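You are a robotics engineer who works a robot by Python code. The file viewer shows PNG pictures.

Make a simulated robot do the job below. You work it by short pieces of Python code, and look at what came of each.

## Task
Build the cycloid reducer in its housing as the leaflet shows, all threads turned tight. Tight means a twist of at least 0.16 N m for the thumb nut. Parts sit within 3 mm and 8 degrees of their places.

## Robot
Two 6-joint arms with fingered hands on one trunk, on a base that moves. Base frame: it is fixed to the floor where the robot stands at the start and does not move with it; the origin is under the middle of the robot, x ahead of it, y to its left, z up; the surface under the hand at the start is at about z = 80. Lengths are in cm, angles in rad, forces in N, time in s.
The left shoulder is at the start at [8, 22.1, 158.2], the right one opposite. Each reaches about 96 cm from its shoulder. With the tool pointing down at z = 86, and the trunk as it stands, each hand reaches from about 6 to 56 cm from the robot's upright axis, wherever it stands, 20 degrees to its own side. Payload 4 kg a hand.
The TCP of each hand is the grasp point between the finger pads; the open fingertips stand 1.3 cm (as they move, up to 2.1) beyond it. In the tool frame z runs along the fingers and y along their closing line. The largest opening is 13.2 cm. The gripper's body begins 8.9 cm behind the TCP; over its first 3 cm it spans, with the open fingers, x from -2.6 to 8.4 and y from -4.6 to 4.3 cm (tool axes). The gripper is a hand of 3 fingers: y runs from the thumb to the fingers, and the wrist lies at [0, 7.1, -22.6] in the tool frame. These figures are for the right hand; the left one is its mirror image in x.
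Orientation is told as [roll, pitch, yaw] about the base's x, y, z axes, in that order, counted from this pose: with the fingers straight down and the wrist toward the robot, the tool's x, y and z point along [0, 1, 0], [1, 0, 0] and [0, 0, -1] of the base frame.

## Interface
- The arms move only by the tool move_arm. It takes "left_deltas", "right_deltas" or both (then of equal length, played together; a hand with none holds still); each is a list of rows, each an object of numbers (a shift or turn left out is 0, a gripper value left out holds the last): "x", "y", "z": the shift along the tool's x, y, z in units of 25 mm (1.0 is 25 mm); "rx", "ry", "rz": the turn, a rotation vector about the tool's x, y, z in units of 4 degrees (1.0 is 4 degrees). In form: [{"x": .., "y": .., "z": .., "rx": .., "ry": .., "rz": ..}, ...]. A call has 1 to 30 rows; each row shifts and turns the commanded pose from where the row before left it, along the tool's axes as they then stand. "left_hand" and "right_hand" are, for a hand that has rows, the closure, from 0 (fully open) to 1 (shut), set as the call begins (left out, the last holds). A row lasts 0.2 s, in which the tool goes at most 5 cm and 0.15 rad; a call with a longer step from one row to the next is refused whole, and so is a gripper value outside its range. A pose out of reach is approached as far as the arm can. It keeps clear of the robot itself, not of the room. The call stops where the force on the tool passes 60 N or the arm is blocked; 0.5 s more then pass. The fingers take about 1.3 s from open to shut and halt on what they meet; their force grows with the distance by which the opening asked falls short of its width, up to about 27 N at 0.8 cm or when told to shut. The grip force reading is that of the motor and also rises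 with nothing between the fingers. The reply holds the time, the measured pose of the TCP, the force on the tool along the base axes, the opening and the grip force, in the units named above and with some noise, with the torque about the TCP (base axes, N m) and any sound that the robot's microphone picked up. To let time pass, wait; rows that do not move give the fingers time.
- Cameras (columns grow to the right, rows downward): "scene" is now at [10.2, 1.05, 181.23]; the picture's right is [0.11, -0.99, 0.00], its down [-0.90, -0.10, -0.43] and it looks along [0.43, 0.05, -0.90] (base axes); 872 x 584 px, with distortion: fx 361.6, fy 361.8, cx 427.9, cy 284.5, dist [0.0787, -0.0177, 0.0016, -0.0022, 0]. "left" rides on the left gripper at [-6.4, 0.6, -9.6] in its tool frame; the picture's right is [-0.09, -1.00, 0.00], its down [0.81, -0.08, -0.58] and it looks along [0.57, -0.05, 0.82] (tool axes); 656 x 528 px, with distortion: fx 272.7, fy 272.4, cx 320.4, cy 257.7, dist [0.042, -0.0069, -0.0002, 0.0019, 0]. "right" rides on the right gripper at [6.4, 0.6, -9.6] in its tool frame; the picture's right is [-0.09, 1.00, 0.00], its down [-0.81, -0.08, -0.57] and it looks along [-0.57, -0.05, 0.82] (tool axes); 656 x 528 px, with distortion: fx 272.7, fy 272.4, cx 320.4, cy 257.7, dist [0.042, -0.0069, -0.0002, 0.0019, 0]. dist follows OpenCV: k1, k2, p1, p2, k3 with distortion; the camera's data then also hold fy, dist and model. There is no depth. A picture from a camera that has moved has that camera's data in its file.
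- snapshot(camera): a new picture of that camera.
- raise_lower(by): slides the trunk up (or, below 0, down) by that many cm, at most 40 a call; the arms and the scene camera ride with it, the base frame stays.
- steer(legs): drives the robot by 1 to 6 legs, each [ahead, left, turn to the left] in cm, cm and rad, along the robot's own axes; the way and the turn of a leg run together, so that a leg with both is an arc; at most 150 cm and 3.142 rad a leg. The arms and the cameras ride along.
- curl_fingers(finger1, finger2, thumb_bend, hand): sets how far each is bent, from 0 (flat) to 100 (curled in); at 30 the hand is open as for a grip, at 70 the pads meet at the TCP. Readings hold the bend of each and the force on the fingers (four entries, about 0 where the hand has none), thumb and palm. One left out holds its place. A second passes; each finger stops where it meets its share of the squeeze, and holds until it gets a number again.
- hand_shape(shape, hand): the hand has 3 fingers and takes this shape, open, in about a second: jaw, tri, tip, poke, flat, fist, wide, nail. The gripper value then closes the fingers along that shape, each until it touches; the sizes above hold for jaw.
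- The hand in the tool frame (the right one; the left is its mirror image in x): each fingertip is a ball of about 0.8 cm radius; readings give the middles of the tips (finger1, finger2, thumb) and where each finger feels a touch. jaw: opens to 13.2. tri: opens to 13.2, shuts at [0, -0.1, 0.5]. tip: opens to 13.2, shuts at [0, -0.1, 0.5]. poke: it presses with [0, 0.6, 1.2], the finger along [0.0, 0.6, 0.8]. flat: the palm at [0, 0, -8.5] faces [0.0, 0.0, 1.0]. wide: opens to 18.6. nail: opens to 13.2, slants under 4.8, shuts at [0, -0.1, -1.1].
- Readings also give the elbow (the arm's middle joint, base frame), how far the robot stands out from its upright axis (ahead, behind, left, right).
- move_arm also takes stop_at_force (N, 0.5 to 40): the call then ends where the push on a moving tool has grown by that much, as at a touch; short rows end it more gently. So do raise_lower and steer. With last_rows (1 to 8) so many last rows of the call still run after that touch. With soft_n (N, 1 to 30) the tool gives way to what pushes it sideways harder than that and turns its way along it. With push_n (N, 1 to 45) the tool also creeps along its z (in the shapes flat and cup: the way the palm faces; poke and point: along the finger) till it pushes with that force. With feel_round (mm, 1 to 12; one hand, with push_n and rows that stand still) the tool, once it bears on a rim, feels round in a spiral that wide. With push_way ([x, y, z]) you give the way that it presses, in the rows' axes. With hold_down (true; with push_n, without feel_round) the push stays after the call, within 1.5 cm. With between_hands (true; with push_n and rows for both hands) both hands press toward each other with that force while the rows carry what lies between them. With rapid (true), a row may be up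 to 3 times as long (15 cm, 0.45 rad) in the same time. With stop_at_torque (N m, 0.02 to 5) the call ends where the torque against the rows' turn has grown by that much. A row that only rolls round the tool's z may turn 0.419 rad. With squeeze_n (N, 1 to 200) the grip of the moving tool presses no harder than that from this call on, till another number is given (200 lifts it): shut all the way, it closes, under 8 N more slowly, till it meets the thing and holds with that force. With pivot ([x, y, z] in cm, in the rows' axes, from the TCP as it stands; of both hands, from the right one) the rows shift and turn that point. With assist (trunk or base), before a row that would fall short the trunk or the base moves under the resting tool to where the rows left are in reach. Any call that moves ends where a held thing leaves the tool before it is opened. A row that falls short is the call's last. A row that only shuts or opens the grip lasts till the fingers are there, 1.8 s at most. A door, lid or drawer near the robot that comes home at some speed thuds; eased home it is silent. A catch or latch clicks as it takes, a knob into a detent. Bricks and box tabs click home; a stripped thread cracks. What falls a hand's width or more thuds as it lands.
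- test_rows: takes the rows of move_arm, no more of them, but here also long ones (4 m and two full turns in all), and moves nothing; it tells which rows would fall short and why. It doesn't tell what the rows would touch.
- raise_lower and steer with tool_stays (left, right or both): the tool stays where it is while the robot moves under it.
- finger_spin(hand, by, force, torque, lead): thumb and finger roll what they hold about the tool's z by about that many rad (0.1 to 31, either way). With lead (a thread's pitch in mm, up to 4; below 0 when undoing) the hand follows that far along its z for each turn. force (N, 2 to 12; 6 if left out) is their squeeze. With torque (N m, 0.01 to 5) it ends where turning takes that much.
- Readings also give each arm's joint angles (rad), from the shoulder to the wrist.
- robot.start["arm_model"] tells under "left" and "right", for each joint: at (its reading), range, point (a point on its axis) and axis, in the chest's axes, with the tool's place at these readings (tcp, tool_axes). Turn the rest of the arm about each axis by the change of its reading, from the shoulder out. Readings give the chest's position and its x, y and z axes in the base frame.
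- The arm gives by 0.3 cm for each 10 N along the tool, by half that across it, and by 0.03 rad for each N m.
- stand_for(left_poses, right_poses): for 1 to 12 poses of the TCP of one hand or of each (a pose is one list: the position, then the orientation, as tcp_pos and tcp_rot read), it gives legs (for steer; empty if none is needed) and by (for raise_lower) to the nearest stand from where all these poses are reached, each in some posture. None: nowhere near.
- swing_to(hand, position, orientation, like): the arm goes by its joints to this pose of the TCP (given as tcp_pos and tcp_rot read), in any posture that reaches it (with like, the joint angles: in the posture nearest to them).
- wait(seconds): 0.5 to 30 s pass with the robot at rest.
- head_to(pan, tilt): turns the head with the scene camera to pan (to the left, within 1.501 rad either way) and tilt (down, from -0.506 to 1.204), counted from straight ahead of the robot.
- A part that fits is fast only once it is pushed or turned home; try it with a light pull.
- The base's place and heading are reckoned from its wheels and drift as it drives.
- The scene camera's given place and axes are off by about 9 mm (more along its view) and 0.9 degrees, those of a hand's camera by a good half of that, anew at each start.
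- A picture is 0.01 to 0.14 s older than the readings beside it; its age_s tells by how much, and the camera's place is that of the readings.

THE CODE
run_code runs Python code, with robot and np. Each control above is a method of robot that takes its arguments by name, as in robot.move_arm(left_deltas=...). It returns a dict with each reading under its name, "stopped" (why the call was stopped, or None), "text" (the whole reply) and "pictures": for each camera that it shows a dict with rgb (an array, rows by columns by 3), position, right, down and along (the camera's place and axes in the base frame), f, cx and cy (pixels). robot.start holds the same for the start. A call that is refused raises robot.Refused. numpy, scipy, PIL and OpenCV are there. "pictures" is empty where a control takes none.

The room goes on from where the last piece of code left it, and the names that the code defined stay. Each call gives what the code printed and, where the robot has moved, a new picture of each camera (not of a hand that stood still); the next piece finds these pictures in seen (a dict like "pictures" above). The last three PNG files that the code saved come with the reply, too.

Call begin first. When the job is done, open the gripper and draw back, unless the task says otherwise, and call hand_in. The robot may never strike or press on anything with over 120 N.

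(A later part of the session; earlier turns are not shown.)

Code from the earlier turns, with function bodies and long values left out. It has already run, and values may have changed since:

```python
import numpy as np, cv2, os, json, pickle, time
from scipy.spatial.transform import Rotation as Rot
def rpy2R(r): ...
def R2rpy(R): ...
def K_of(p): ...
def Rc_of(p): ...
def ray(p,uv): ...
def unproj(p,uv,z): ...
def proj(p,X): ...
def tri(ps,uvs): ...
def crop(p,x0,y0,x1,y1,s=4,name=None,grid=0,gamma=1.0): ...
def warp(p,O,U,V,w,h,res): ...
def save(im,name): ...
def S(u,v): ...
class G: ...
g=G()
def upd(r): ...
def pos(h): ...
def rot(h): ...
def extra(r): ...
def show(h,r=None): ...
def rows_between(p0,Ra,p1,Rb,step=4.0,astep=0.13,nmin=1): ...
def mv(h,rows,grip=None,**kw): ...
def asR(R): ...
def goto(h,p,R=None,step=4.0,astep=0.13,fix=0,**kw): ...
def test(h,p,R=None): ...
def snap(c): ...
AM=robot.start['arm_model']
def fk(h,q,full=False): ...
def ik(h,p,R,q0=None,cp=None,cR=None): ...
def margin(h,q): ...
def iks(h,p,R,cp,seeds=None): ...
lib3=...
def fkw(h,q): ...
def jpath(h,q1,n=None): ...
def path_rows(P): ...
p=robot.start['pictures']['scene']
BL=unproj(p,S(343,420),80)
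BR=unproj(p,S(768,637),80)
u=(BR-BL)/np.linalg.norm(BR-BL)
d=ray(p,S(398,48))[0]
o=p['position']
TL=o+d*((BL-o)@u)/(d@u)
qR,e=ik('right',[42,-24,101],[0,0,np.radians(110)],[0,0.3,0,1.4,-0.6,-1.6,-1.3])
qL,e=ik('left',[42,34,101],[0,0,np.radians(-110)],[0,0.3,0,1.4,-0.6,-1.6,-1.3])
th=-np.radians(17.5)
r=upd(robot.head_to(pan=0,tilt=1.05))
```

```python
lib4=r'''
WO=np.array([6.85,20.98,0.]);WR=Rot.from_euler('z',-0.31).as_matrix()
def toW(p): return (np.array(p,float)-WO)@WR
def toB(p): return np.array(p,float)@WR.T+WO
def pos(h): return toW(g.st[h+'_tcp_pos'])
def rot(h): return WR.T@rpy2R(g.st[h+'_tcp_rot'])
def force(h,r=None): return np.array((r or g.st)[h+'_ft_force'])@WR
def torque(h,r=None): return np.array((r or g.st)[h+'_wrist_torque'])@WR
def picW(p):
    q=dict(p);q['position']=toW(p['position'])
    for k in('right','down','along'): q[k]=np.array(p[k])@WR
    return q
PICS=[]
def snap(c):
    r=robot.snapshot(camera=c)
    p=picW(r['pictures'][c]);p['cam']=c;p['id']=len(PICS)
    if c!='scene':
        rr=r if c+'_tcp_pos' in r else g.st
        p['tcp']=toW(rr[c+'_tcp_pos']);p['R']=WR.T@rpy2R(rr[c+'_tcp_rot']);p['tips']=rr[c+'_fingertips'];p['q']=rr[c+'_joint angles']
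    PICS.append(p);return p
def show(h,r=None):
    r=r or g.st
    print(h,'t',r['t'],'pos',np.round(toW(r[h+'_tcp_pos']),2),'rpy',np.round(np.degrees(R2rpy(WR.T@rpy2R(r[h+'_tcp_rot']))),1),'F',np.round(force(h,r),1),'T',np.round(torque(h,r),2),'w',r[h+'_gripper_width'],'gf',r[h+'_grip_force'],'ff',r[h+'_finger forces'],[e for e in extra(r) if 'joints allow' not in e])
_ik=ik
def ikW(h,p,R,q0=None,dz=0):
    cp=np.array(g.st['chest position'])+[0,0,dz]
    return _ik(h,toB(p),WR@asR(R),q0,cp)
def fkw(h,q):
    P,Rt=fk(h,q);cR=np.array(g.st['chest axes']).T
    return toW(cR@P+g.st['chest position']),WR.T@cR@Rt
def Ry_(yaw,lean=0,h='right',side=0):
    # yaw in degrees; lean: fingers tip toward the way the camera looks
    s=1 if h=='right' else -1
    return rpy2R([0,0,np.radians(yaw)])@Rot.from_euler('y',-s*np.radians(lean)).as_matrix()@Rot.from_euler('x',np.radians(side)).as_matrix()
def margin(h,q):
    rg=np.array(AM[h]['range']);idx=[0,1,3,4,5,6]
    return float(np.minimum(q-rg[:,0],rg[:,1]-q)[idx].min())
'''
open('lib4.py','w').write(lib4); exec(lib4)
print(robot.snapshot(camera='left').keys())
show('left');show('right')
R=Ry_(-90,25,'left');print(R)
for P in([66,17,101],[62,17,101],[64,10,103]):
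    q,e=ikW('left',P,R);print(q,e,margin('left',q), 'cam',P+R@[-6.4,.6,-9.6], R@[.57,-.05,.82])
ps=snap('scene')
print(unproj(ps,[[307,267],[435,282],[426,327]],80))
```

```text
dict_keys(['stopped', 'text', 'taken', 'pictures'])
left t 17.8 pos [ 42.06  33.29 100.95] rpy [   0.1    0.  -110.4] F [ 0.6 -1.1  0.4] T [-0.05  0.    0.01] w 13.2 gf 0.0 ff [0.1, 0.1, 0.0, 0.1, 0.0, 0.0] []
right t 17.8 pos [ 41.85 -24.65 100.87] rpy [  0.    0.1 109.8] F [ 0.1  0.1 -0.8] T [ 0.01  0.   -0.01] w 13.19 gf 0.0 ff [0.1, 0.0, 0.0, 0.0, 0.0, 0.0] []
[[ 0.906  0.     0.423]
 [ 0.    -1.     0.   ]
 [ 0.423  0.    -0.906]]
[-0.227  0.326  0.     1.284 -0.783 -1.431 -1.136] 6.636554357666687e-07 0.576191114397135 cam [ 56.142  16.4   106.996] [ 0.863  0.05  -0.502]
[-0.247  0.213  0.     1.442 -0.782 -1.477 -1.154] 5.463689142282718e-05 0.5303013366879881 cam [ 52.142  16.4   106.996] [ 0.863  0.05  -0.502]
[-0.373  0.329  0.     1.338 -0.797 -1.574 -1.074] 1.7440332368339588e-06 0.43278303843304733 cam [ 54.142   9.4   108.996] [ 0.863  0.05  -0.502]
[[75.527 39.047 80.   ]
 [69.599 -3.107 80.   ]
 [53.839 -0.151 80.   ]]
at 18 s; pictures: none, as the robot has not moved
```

```python
upd(robot.hand_shape(shape='wide',hand='left'))
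goto('left',[66,17,101],Ry_(-98,25,'left'));show('left')
pl=snap('left')
LBL=np.array([75.5,39.0,80]);LBR=np.array([69.6,-3.1,80]);Lu=(LBR-LBL)/np.linalg.norm(LBR-LBL)
Lb=np.array([-Lu[1],Lu[0],0]);Lv=0.5*Lb+np.array([0,0,.866]);Ln=np.cross(Lu,Lv);print(Lu,Lv,Ln)
save(warp(pl,LBL+Lv*32-Lu*2,Lu,-Lv,46,34,32),'a.png')
```

```text
left t 21.9 pos [ 66.27  17.13 100.92] rpy [ 24.9   0.2 -97.7] F [ 0.2  0.1 -0.1] T [0.01 0.01 0.  ] w 18.62 gf 0.1 ff [0.0, 0.0, 0.0, 0.1, 0.1, 0.0] []
[-0.139 -0.99   0.   ] [ 0.495 -0.069  0.866] [-0.858  0.12   0.5  ]
at 22 s; pictures: scene, left, a.png
```

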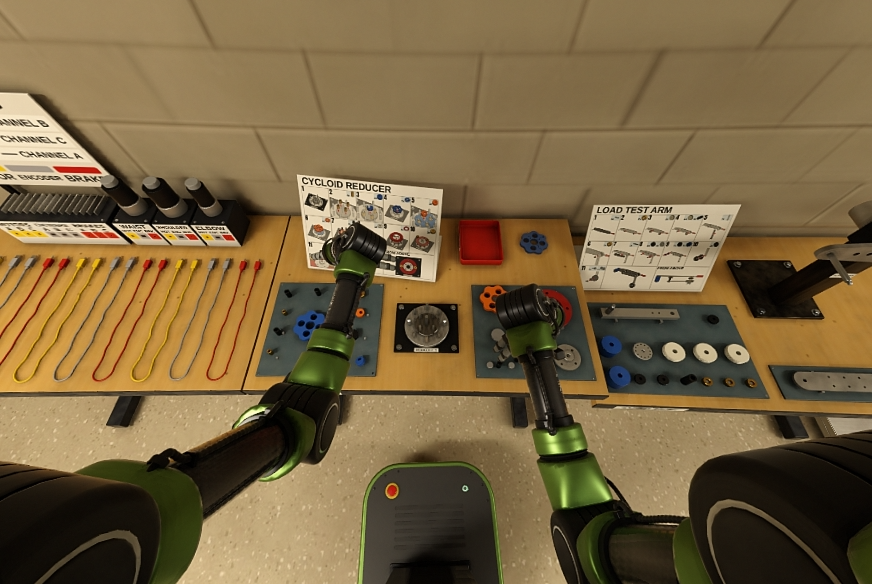

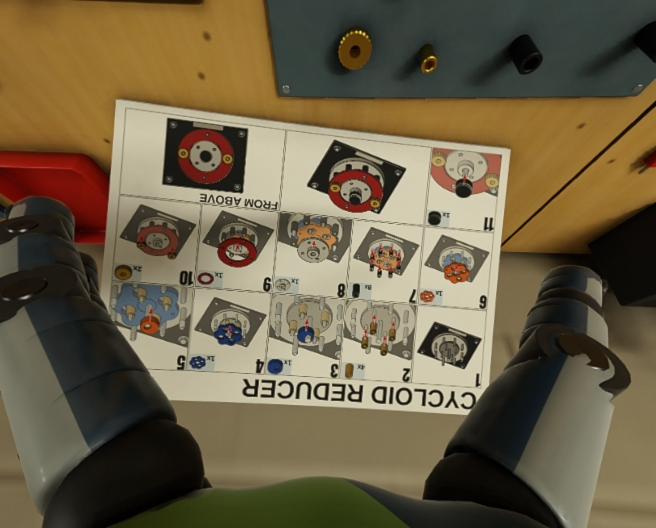

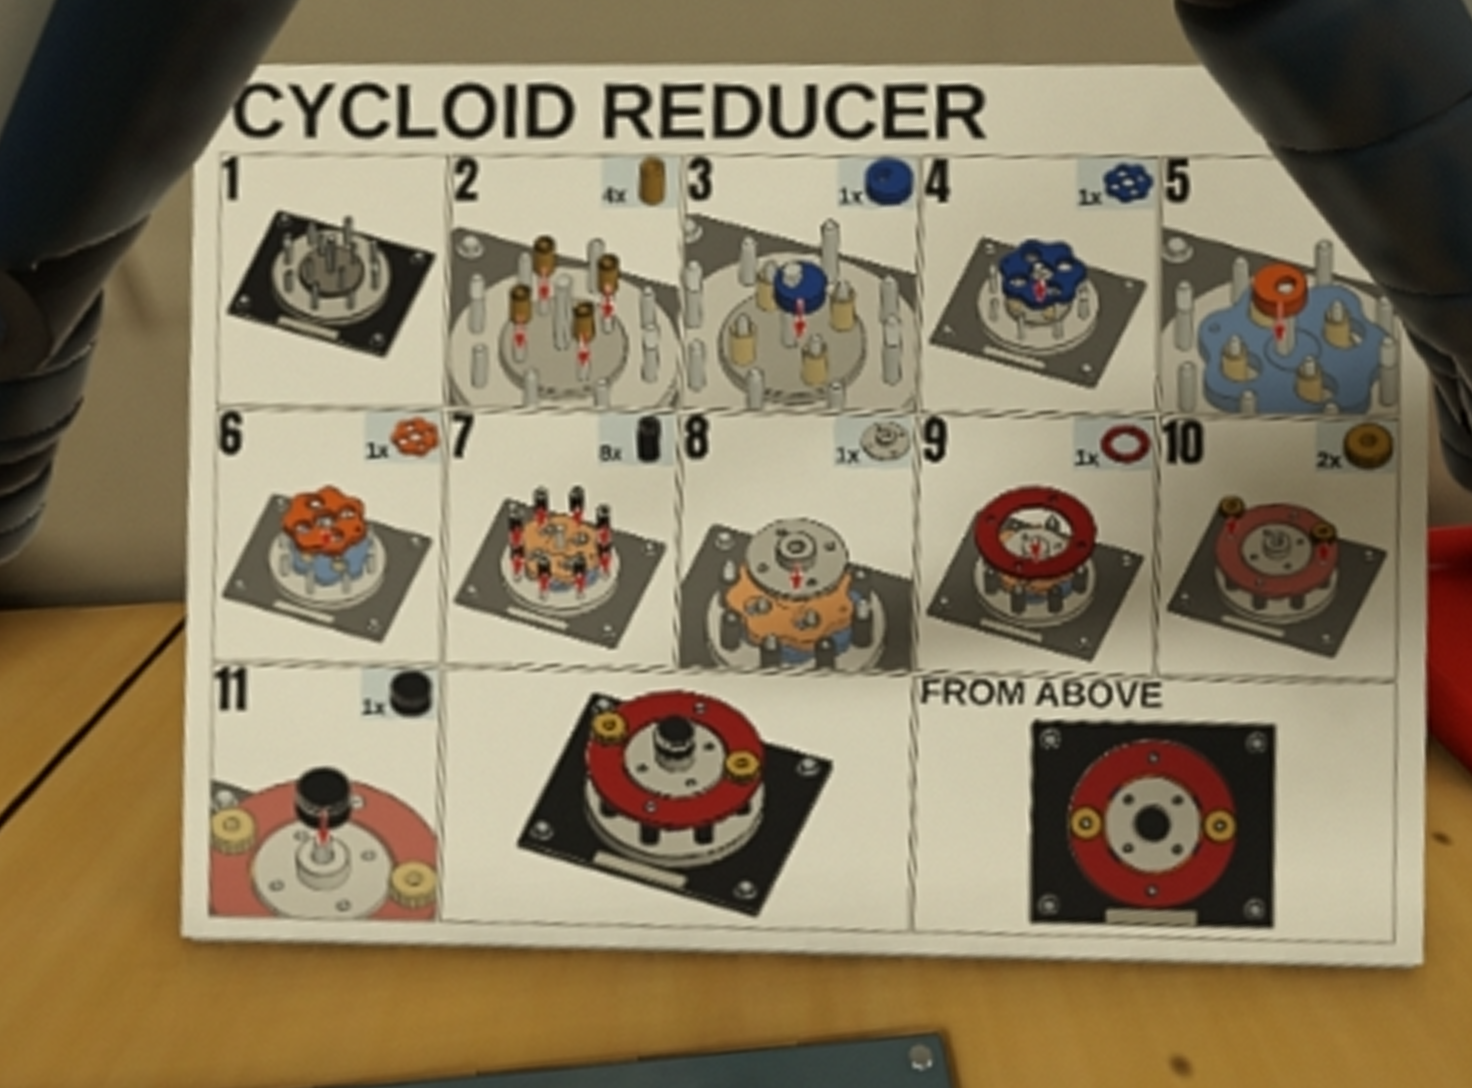

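```python
print(unproj(pl,[[510,148],[116,99]],80))
c=unproj(pl,[[510,148],[116,99]],80)
LBL,LBR=c;Lu=(LBR-LBL)/np.linalg.norm(LBR-LBL);Lb=np.array([-Lu[1],Lu[0],0]);Lv=0.5*Lb+np.array([0,0,.866]);Ln=np.cross(Lu,Lv)
print(np.linalg.norm(LBR-LBL),proj(pl,LBL+Lv*29.7))
def campose(h,target,dist,R):
    s=1 if h=='right' else -1
    al=R@np.array([-.57*s,-.05,.82]);al/=np.linalg.norm(al)
    return np.array(target)-al*dist-R@np.array([6.4*s,.6,-9.6])
R=Ry_(-98,25,'left')
for a,b in((13,19),(30,19),(12,9),(30,9)):
    P=campose('left',LBL+Lu*a+Lv*b,16.5,R);q,e=ikW('left',P,R);print(P,q,e,(P-LBL)@Ln)
```

```text
[[78.157 36.749 80.   ]
 [71.435 -4.482 80.   ]]
41.77479105451669 [487.37  414.496]
[81.067 22.777 98.747] [-0.061  0.752  0.     0.544 -0.793 -0.974 -1.146] 0.06587945084825825 4.939199362940556
[78.331  5.999 98.747] [-0.331  0.757  0.     0.544 -0.814 -1.171 -0.946] 0.08032192559670585 4.939199362940559
[76.293 24.569 90.087] [-0.036  0.619  0.     0.544 -0.838 -0.855 -1.066] 0.10895435481586889 4.939199362940551
[73.396  6.803 90.087] [-0.345  0.625  0.     0.544 -0.844 -1.086 -0.84 ] 0.11508415016006161 4.939199362940555
at 22 s; pictures: none, as the robot has not moved
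```

```python
goto('right',[42,-28,97],Ry_(115));show('right')
r=upd(robot.raise_lower(by=-10,tool_stays='both'));show('left');show('right');print(r['chest position'])
R=Ry_(-98,25,'left')
LP=[]
for a,b in((14,20),(29,20)):
    P=campose('left',LBL+Lu*a+Lv*b,16.5,R);q,e=ikW('left',P,R);print(P,q,e,(P-LBL)@Ln)
    if e<1e-3:
        goto('left',P,R,stop_at_force=None) if False else goto('left',P,R,step=3)
        show('left');LP.append(snap('left'))
for i,p in enumerate(LP):
    save(warp(p,LBL+Lv*28+Lu*(0,16)[i],Lu,-Lv,26,20,58),'ab'[i]+'.png')
```

```text
right t 23.5 pos [ 42.15 -27.89  97.06] rpy [ -0.2   0.  114.8] F [-0.2 -0.4 -0.1] T [ 0.02 -0.02 -0.01] w 13.19 gf 0.1 ff [0.0, 0.1, 0.2, 0.0, 0.1, 0.0] []
left t 25.6 pos [ 66.2   17.11 100.99] rpy [ 24.9   0.2 -97.7] F [ 0.2 -0.4  0.5] T [ 0.03 -0.02  0.  ] w 18.62 gf 0.0 ff [0.0, 0.0, 0.0, 0.0, 0.0, 0.0] []
right t 25.6 pos [ 42.22 -27.79  96.97] rpy [ -0.2   0.  114.8] F [-0.3  0.1 -0.4] T [-0.02  0.   -0.02] w 13.19 gf 0.0 ff [0.1, 0.1, 0.0, 0.1, 0.0, 0.0] []
[6.99, 20.32, 148.43]
[81.399 21.71  99.613] [-0.078  0.781  0.     0.77  -0.735 -1.188 -1.31 ] 5.126652194895883e-05 4.93919936294055
left t 27.3 pos [81.32 21.7  99.69] rpy [ 25.1   0.1 -98.3] F [ 1.3 -0.4 -0.9] T [ 0.02 -0.03 -0.02] w 18.62 gf 0.1 ff [0.0, 0.0, 0.0, 0.1, 0.0, 0.1] []
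[78.986  6.905 99.613] [-0.315  0.805  0.     0.724 -0.787 -1.337 -1.114] 3.935468016186052e-06 4.93919936294055
left t 29.5 pos [79.12  6.82 99.64] rpy [ 25.2  -0.3 -97.7] F [-0.3 -0.7  0.3] T [-0.01 -0.01  0.01] w 18.62 gf 0.1 ff [0.1, 0.0, 0.0, 0.0, 0.0, 0.0] []
at 29 s; pictures: scene, right, left, a.png, b.png
```

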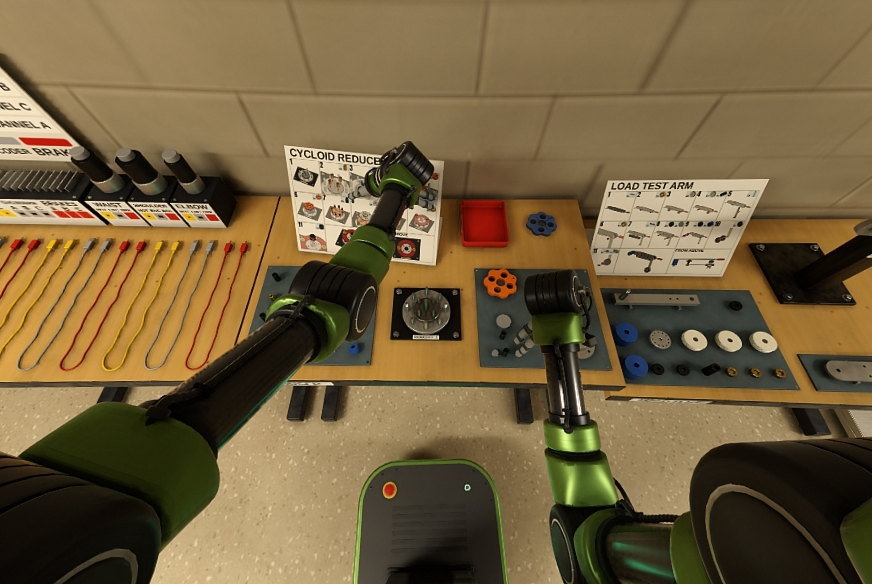

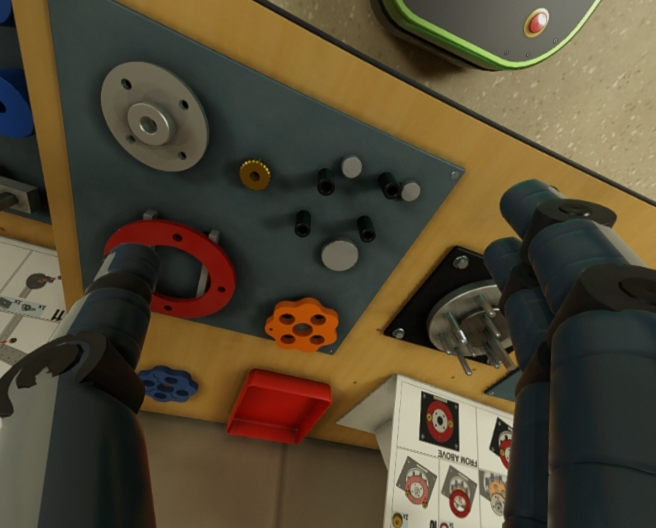

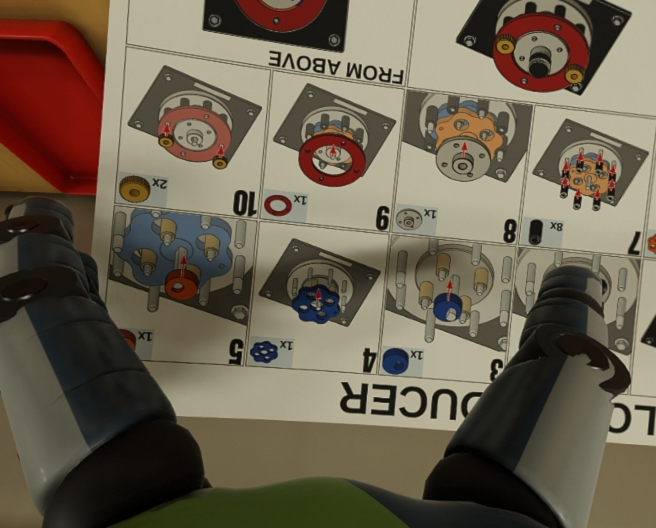

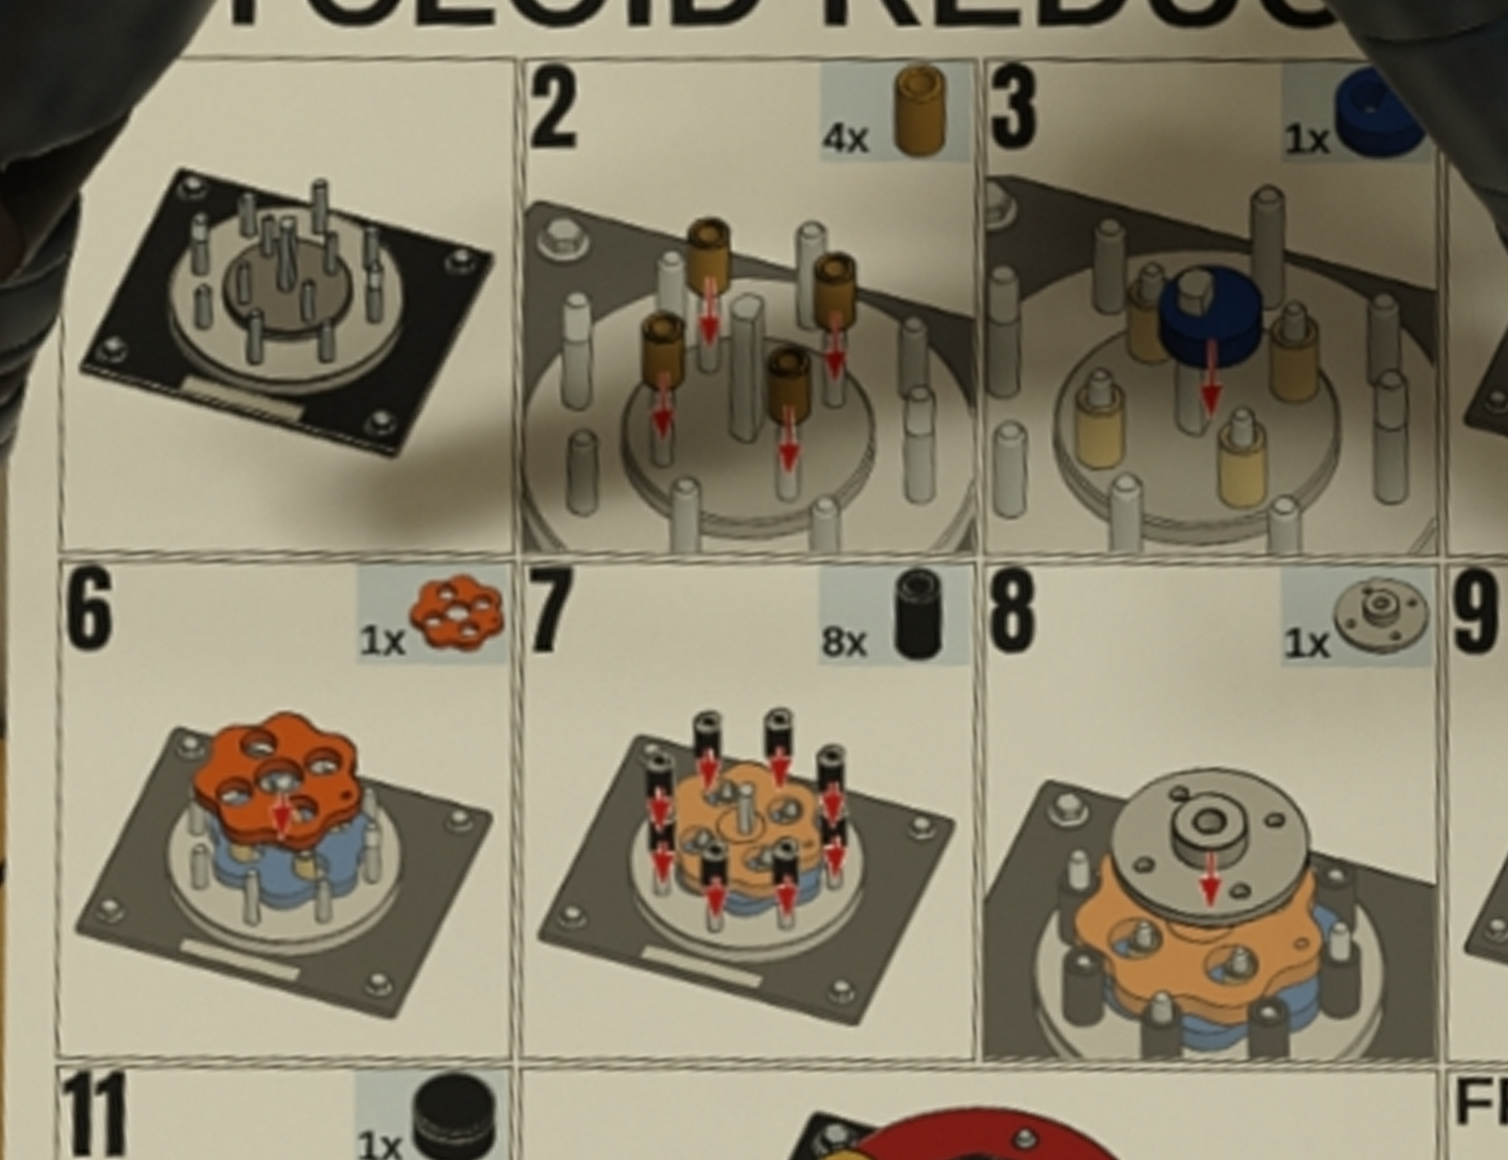

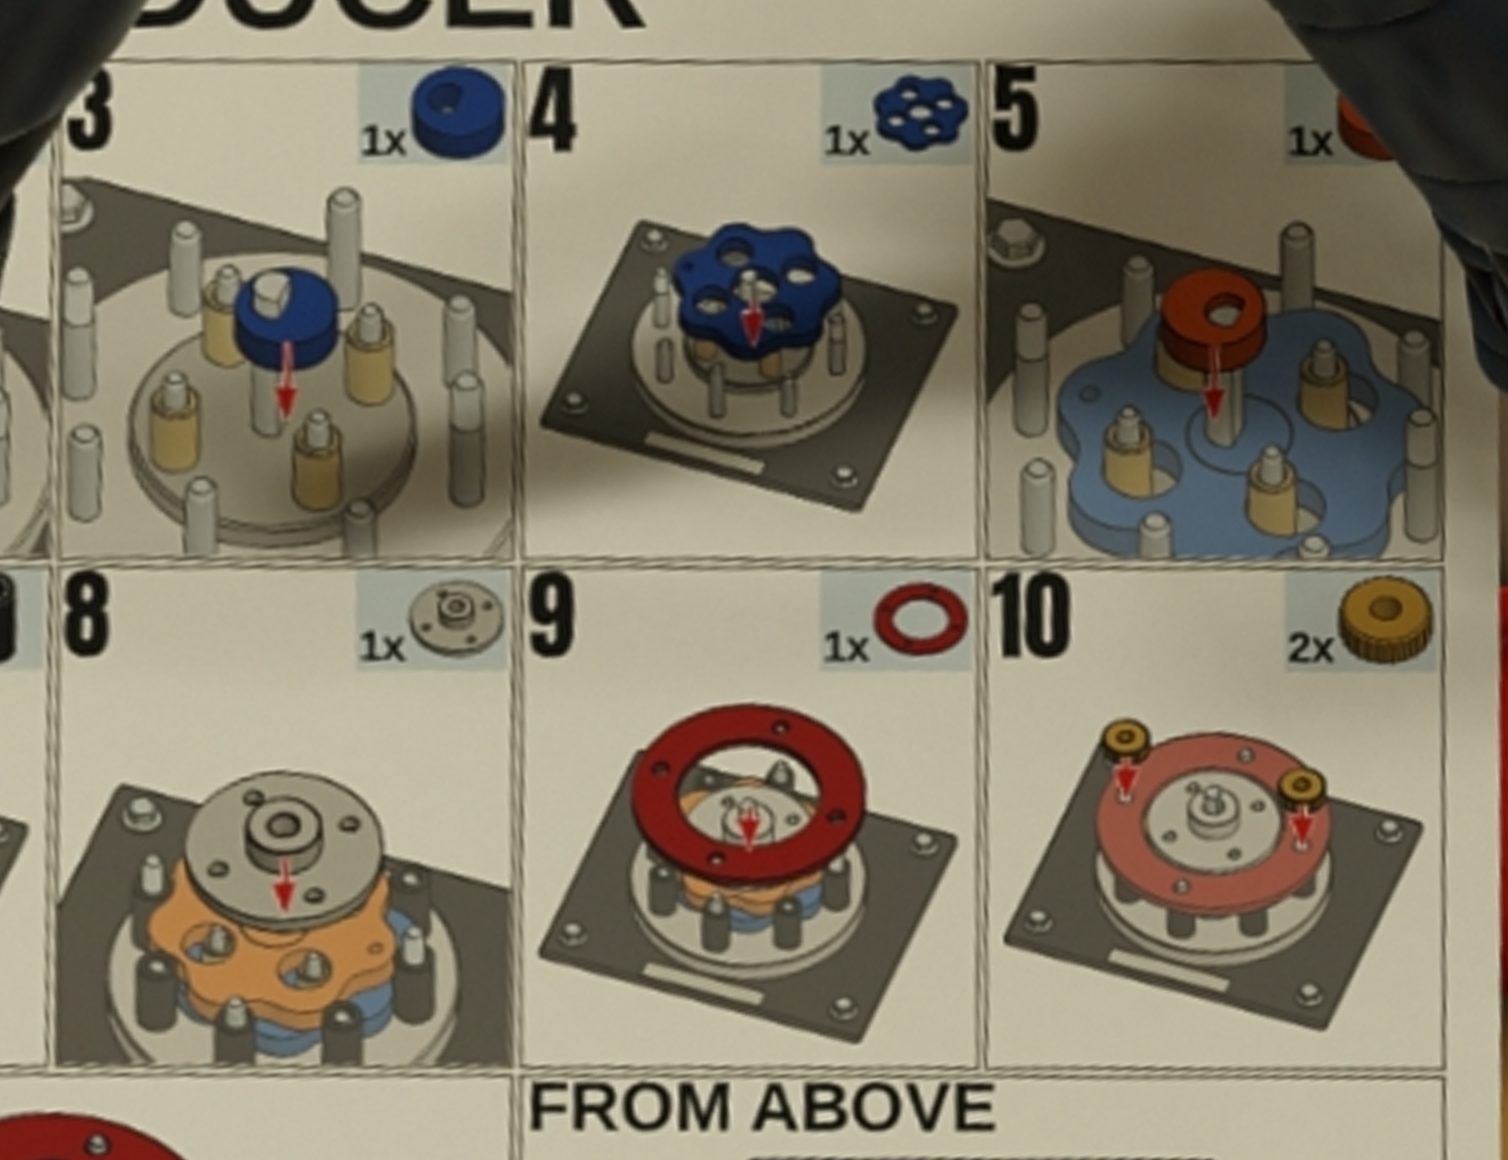

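```python
R=Ry_(-98,25,'left')
for a,b in((31,11),(12,11)):
    P=campose('left',LBL+Lu*a+Lv*b,16.5,R);q,e=ikW('left',P,R);print(P,q,e,(P-LBL)@Ln)
    if e<1e-3:
        goto('left',P,R,step=3)
        show('left');LP.append(snap('left'))
save(warp(LP[2],LBL+Lv*19+Lu*16,Lu,-Lv,26,20,58),'a.png')
save(warp(LP[3],LBL+Lv*19+Lu*0,Lu,-Lv,26,20,58),'b.png')
crop(LP[2],0,100,250,400,4,'c.png')
```

```text
[74.223  5.655 91.819] [-0.359  0.68   0.     0.722 -0.815 -1.279 -0.988] 3.0044399173534676e-05 4.939199362940554
left t 30.8 pos [74.07  5.68 91.84] rpy [ 25.    0.2 -98.2] F [-0.4 -0.2  0.3] T [-0.03 -0.01 -0.02] w 18.62 gf 0.0 ff [0.0, 0.1, 0.0, 0.0, 0.1, 0.0] []
[77.28  24.408 91.819] [-0.037  0.644  0.     0.785 -0.763 -1.071 -1.251] 1.2063147541523081e-05 4.939199362940551
left t 33.1 pos [77.25 24.41 91.92] rpy [ 24.8  -0.1 -97.9] F [-0.   0.4  0.5] T [-0.03  0.01 -0.02] w 18.62 gf 0.0 ff [0.0, 0.0, 0.0, 0.0, 0.1, 0.1] []
at 33 s; pictures: scene, left, a.png, b.png, c.png
```

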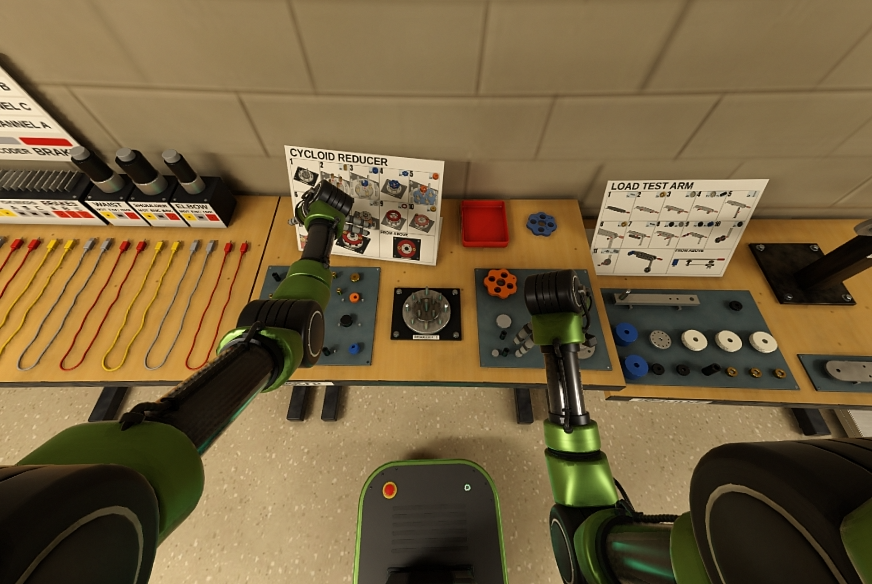

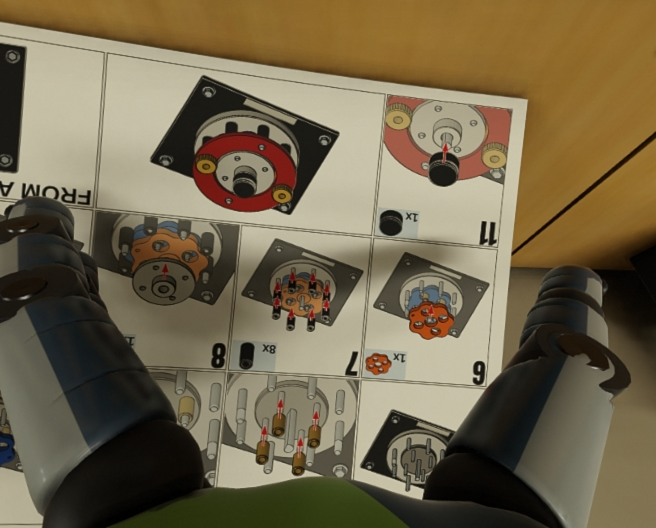

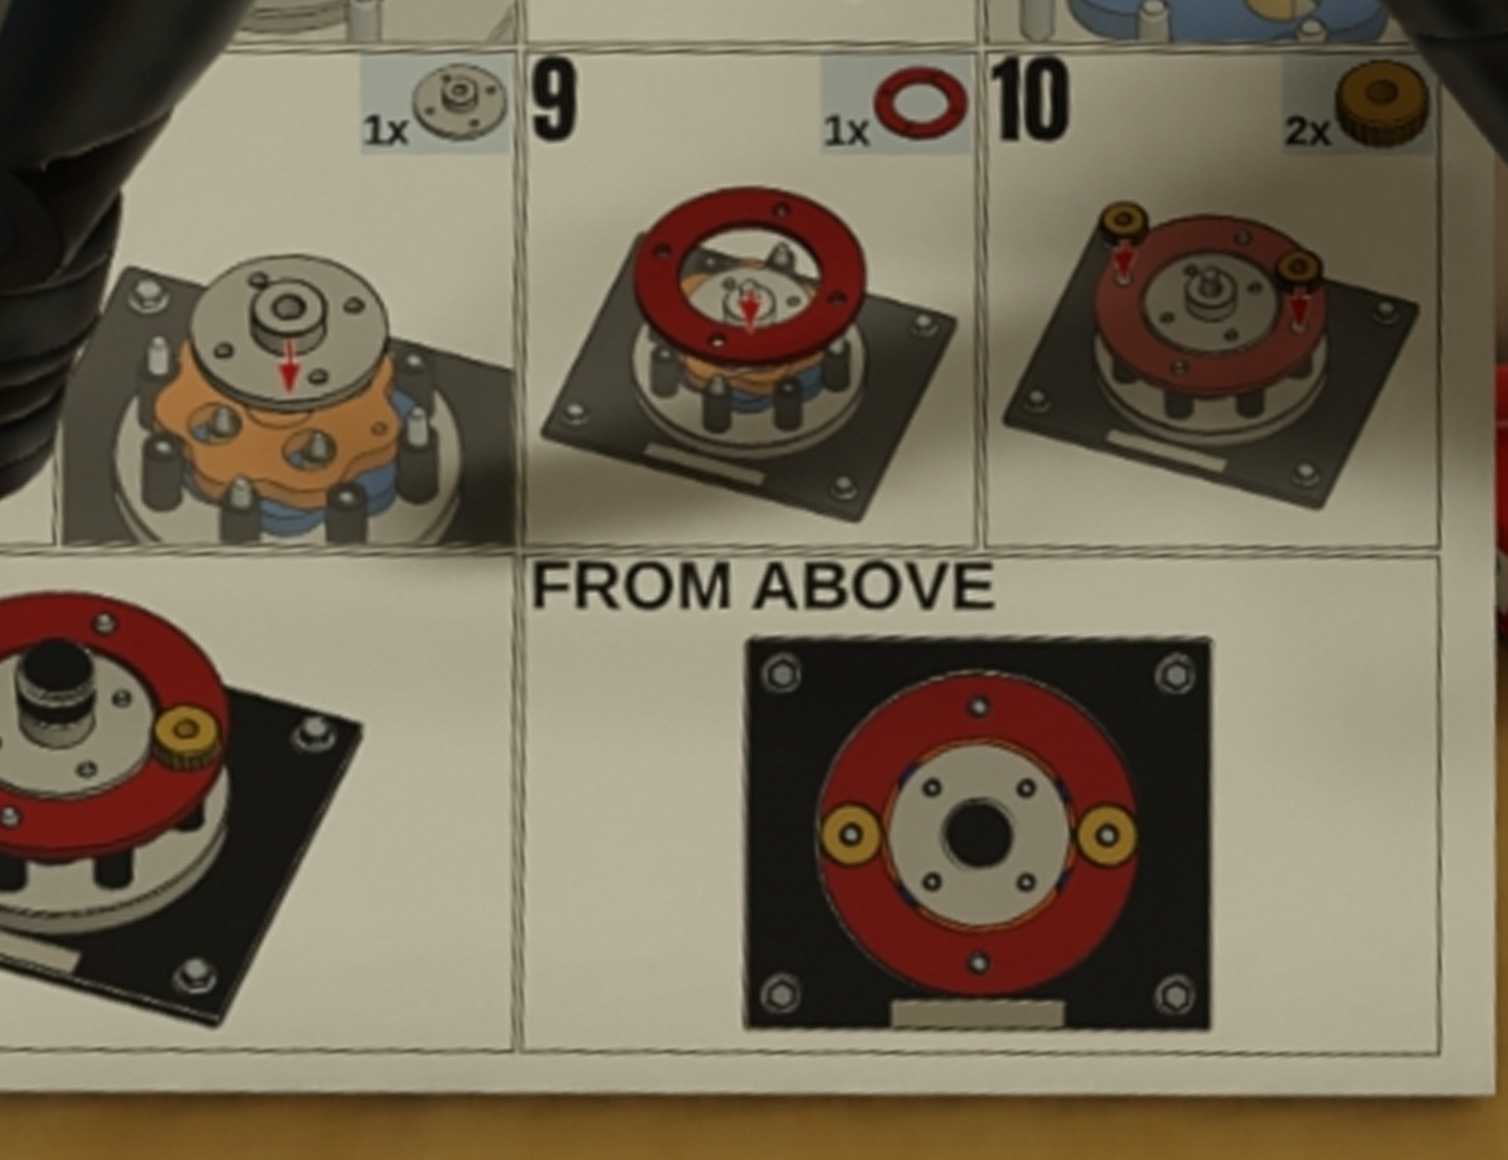

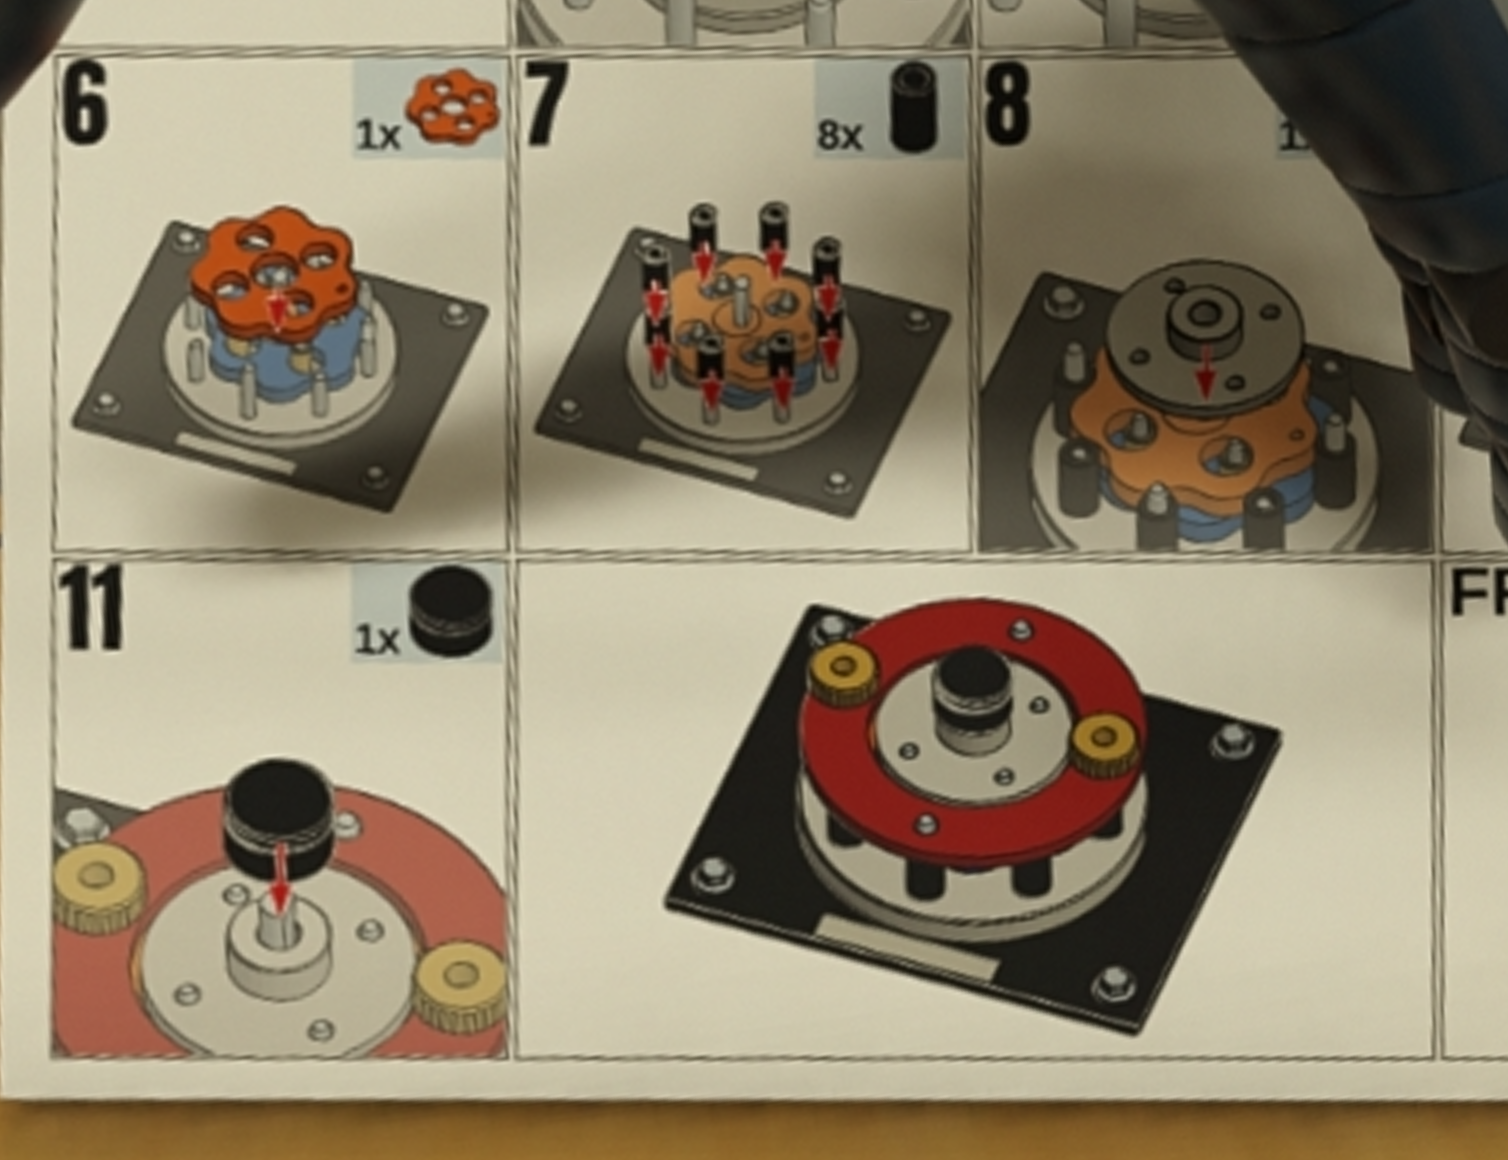

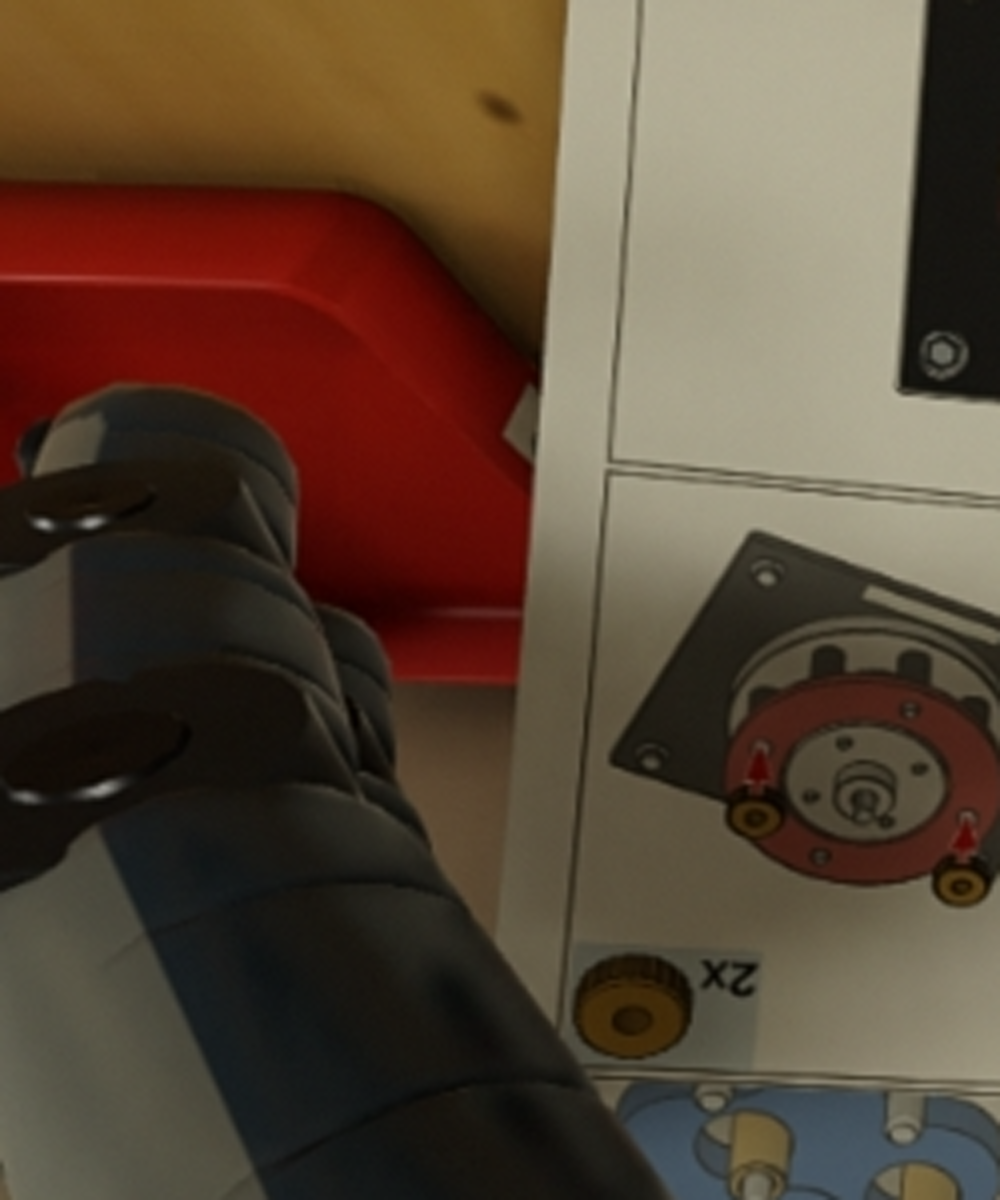

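```python
goto('left',[64,22,98],Ry_(-100,10,'left'),step=3)
H0=np.array([53.8,-0.15,83])
R=Ry_(-90,0,'left');P=campose('left',H0,19,R);print(P,ikW('left',P,R))
goto('left',P+[0,0,4],R);goto('left',P,R);show('left')
upd(robot.wait(seconds=0.5));show('left')
p1=snap('left')
uv=proj(p1,H0);crop(p1,uv[0]-170,uv[1]-150,uv[0]+170,uv[1]+150,4,'a.png',grid=20)
print({k:v for k,v in p1.items() if k!='rgb'})
```

```text
[49.369 -0.5   88.982] (array([-0.604,  0.341,  0.   ,  1.255, -0.606, -1.968, -1.095]), np.float64(3.5700605185451683e-06))
goto off by [2.323 3.555 0.658] 0.041523095918913774 ['left hand out of reach, approached as far as the arm can: row 6 (row 6: joint 5 at its end (1 is at the shoulder); short by 0.5 cm and 0.0 rad)', "left joints allow a turn about the tool's z of: [1.745, 0.0]"]
left t 37.7 pos [49.49 -0.38 88.97] rpy [ -0.2   0.1 -89.9] F [0.3 0.1 1.2] T [0.01 0.   0.01] w 18.62 gf 0.1 ff [0.0, 0.0, 0.0, 0.0, 0.0, 0.0] []
left t 38.2 pos [49.49 -0.37 88.98] rpy [ -0.3   0.1 -90. ] F [0.4 0.2 0. ] T [ 0.01 -0.01 -0.02] w 18.62 gf 0.0 ff [0.0, 0.0, 0.0, 0.1, 0.0, 0.0] []
{'position': array([43.136, -1.082, 98.67 ]), 'right': array([-0.094,  0.996,  0.003]), 'down': array([0.819, 0.076, 0.569]), 'along': array([ 0.566,  0.056, -0.823]), 'f': 272.7, 'cx': 320.4, 'cy': 257.7, 'fy': 272.4, 'dist': array([ 0.042, -0.007, -0.   ,  0.002,  0.   ]), 'model': 'radial', 'age_s': 0.101, 'cam': 'left', 'id': 6, 'tcp': array([49.492, -0.37 , 88.98 ]), 'R': array([[ 1.   , -0.   , -0.006],
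       [-0.   , -1.   ,  0.001],
       [-0.006, -0.001, -1.   ]]), 'tips': [[-1.19, 10.19, -1.33], [1.28, 10.18, -1.32], [-0.02, -10.38, -1.51]], 'q': [-0.607, 0.344, 0.0, 1.257, -0.607, -1.976, -1.098]}
at 38 s; pictures: scene, left, a.png
```

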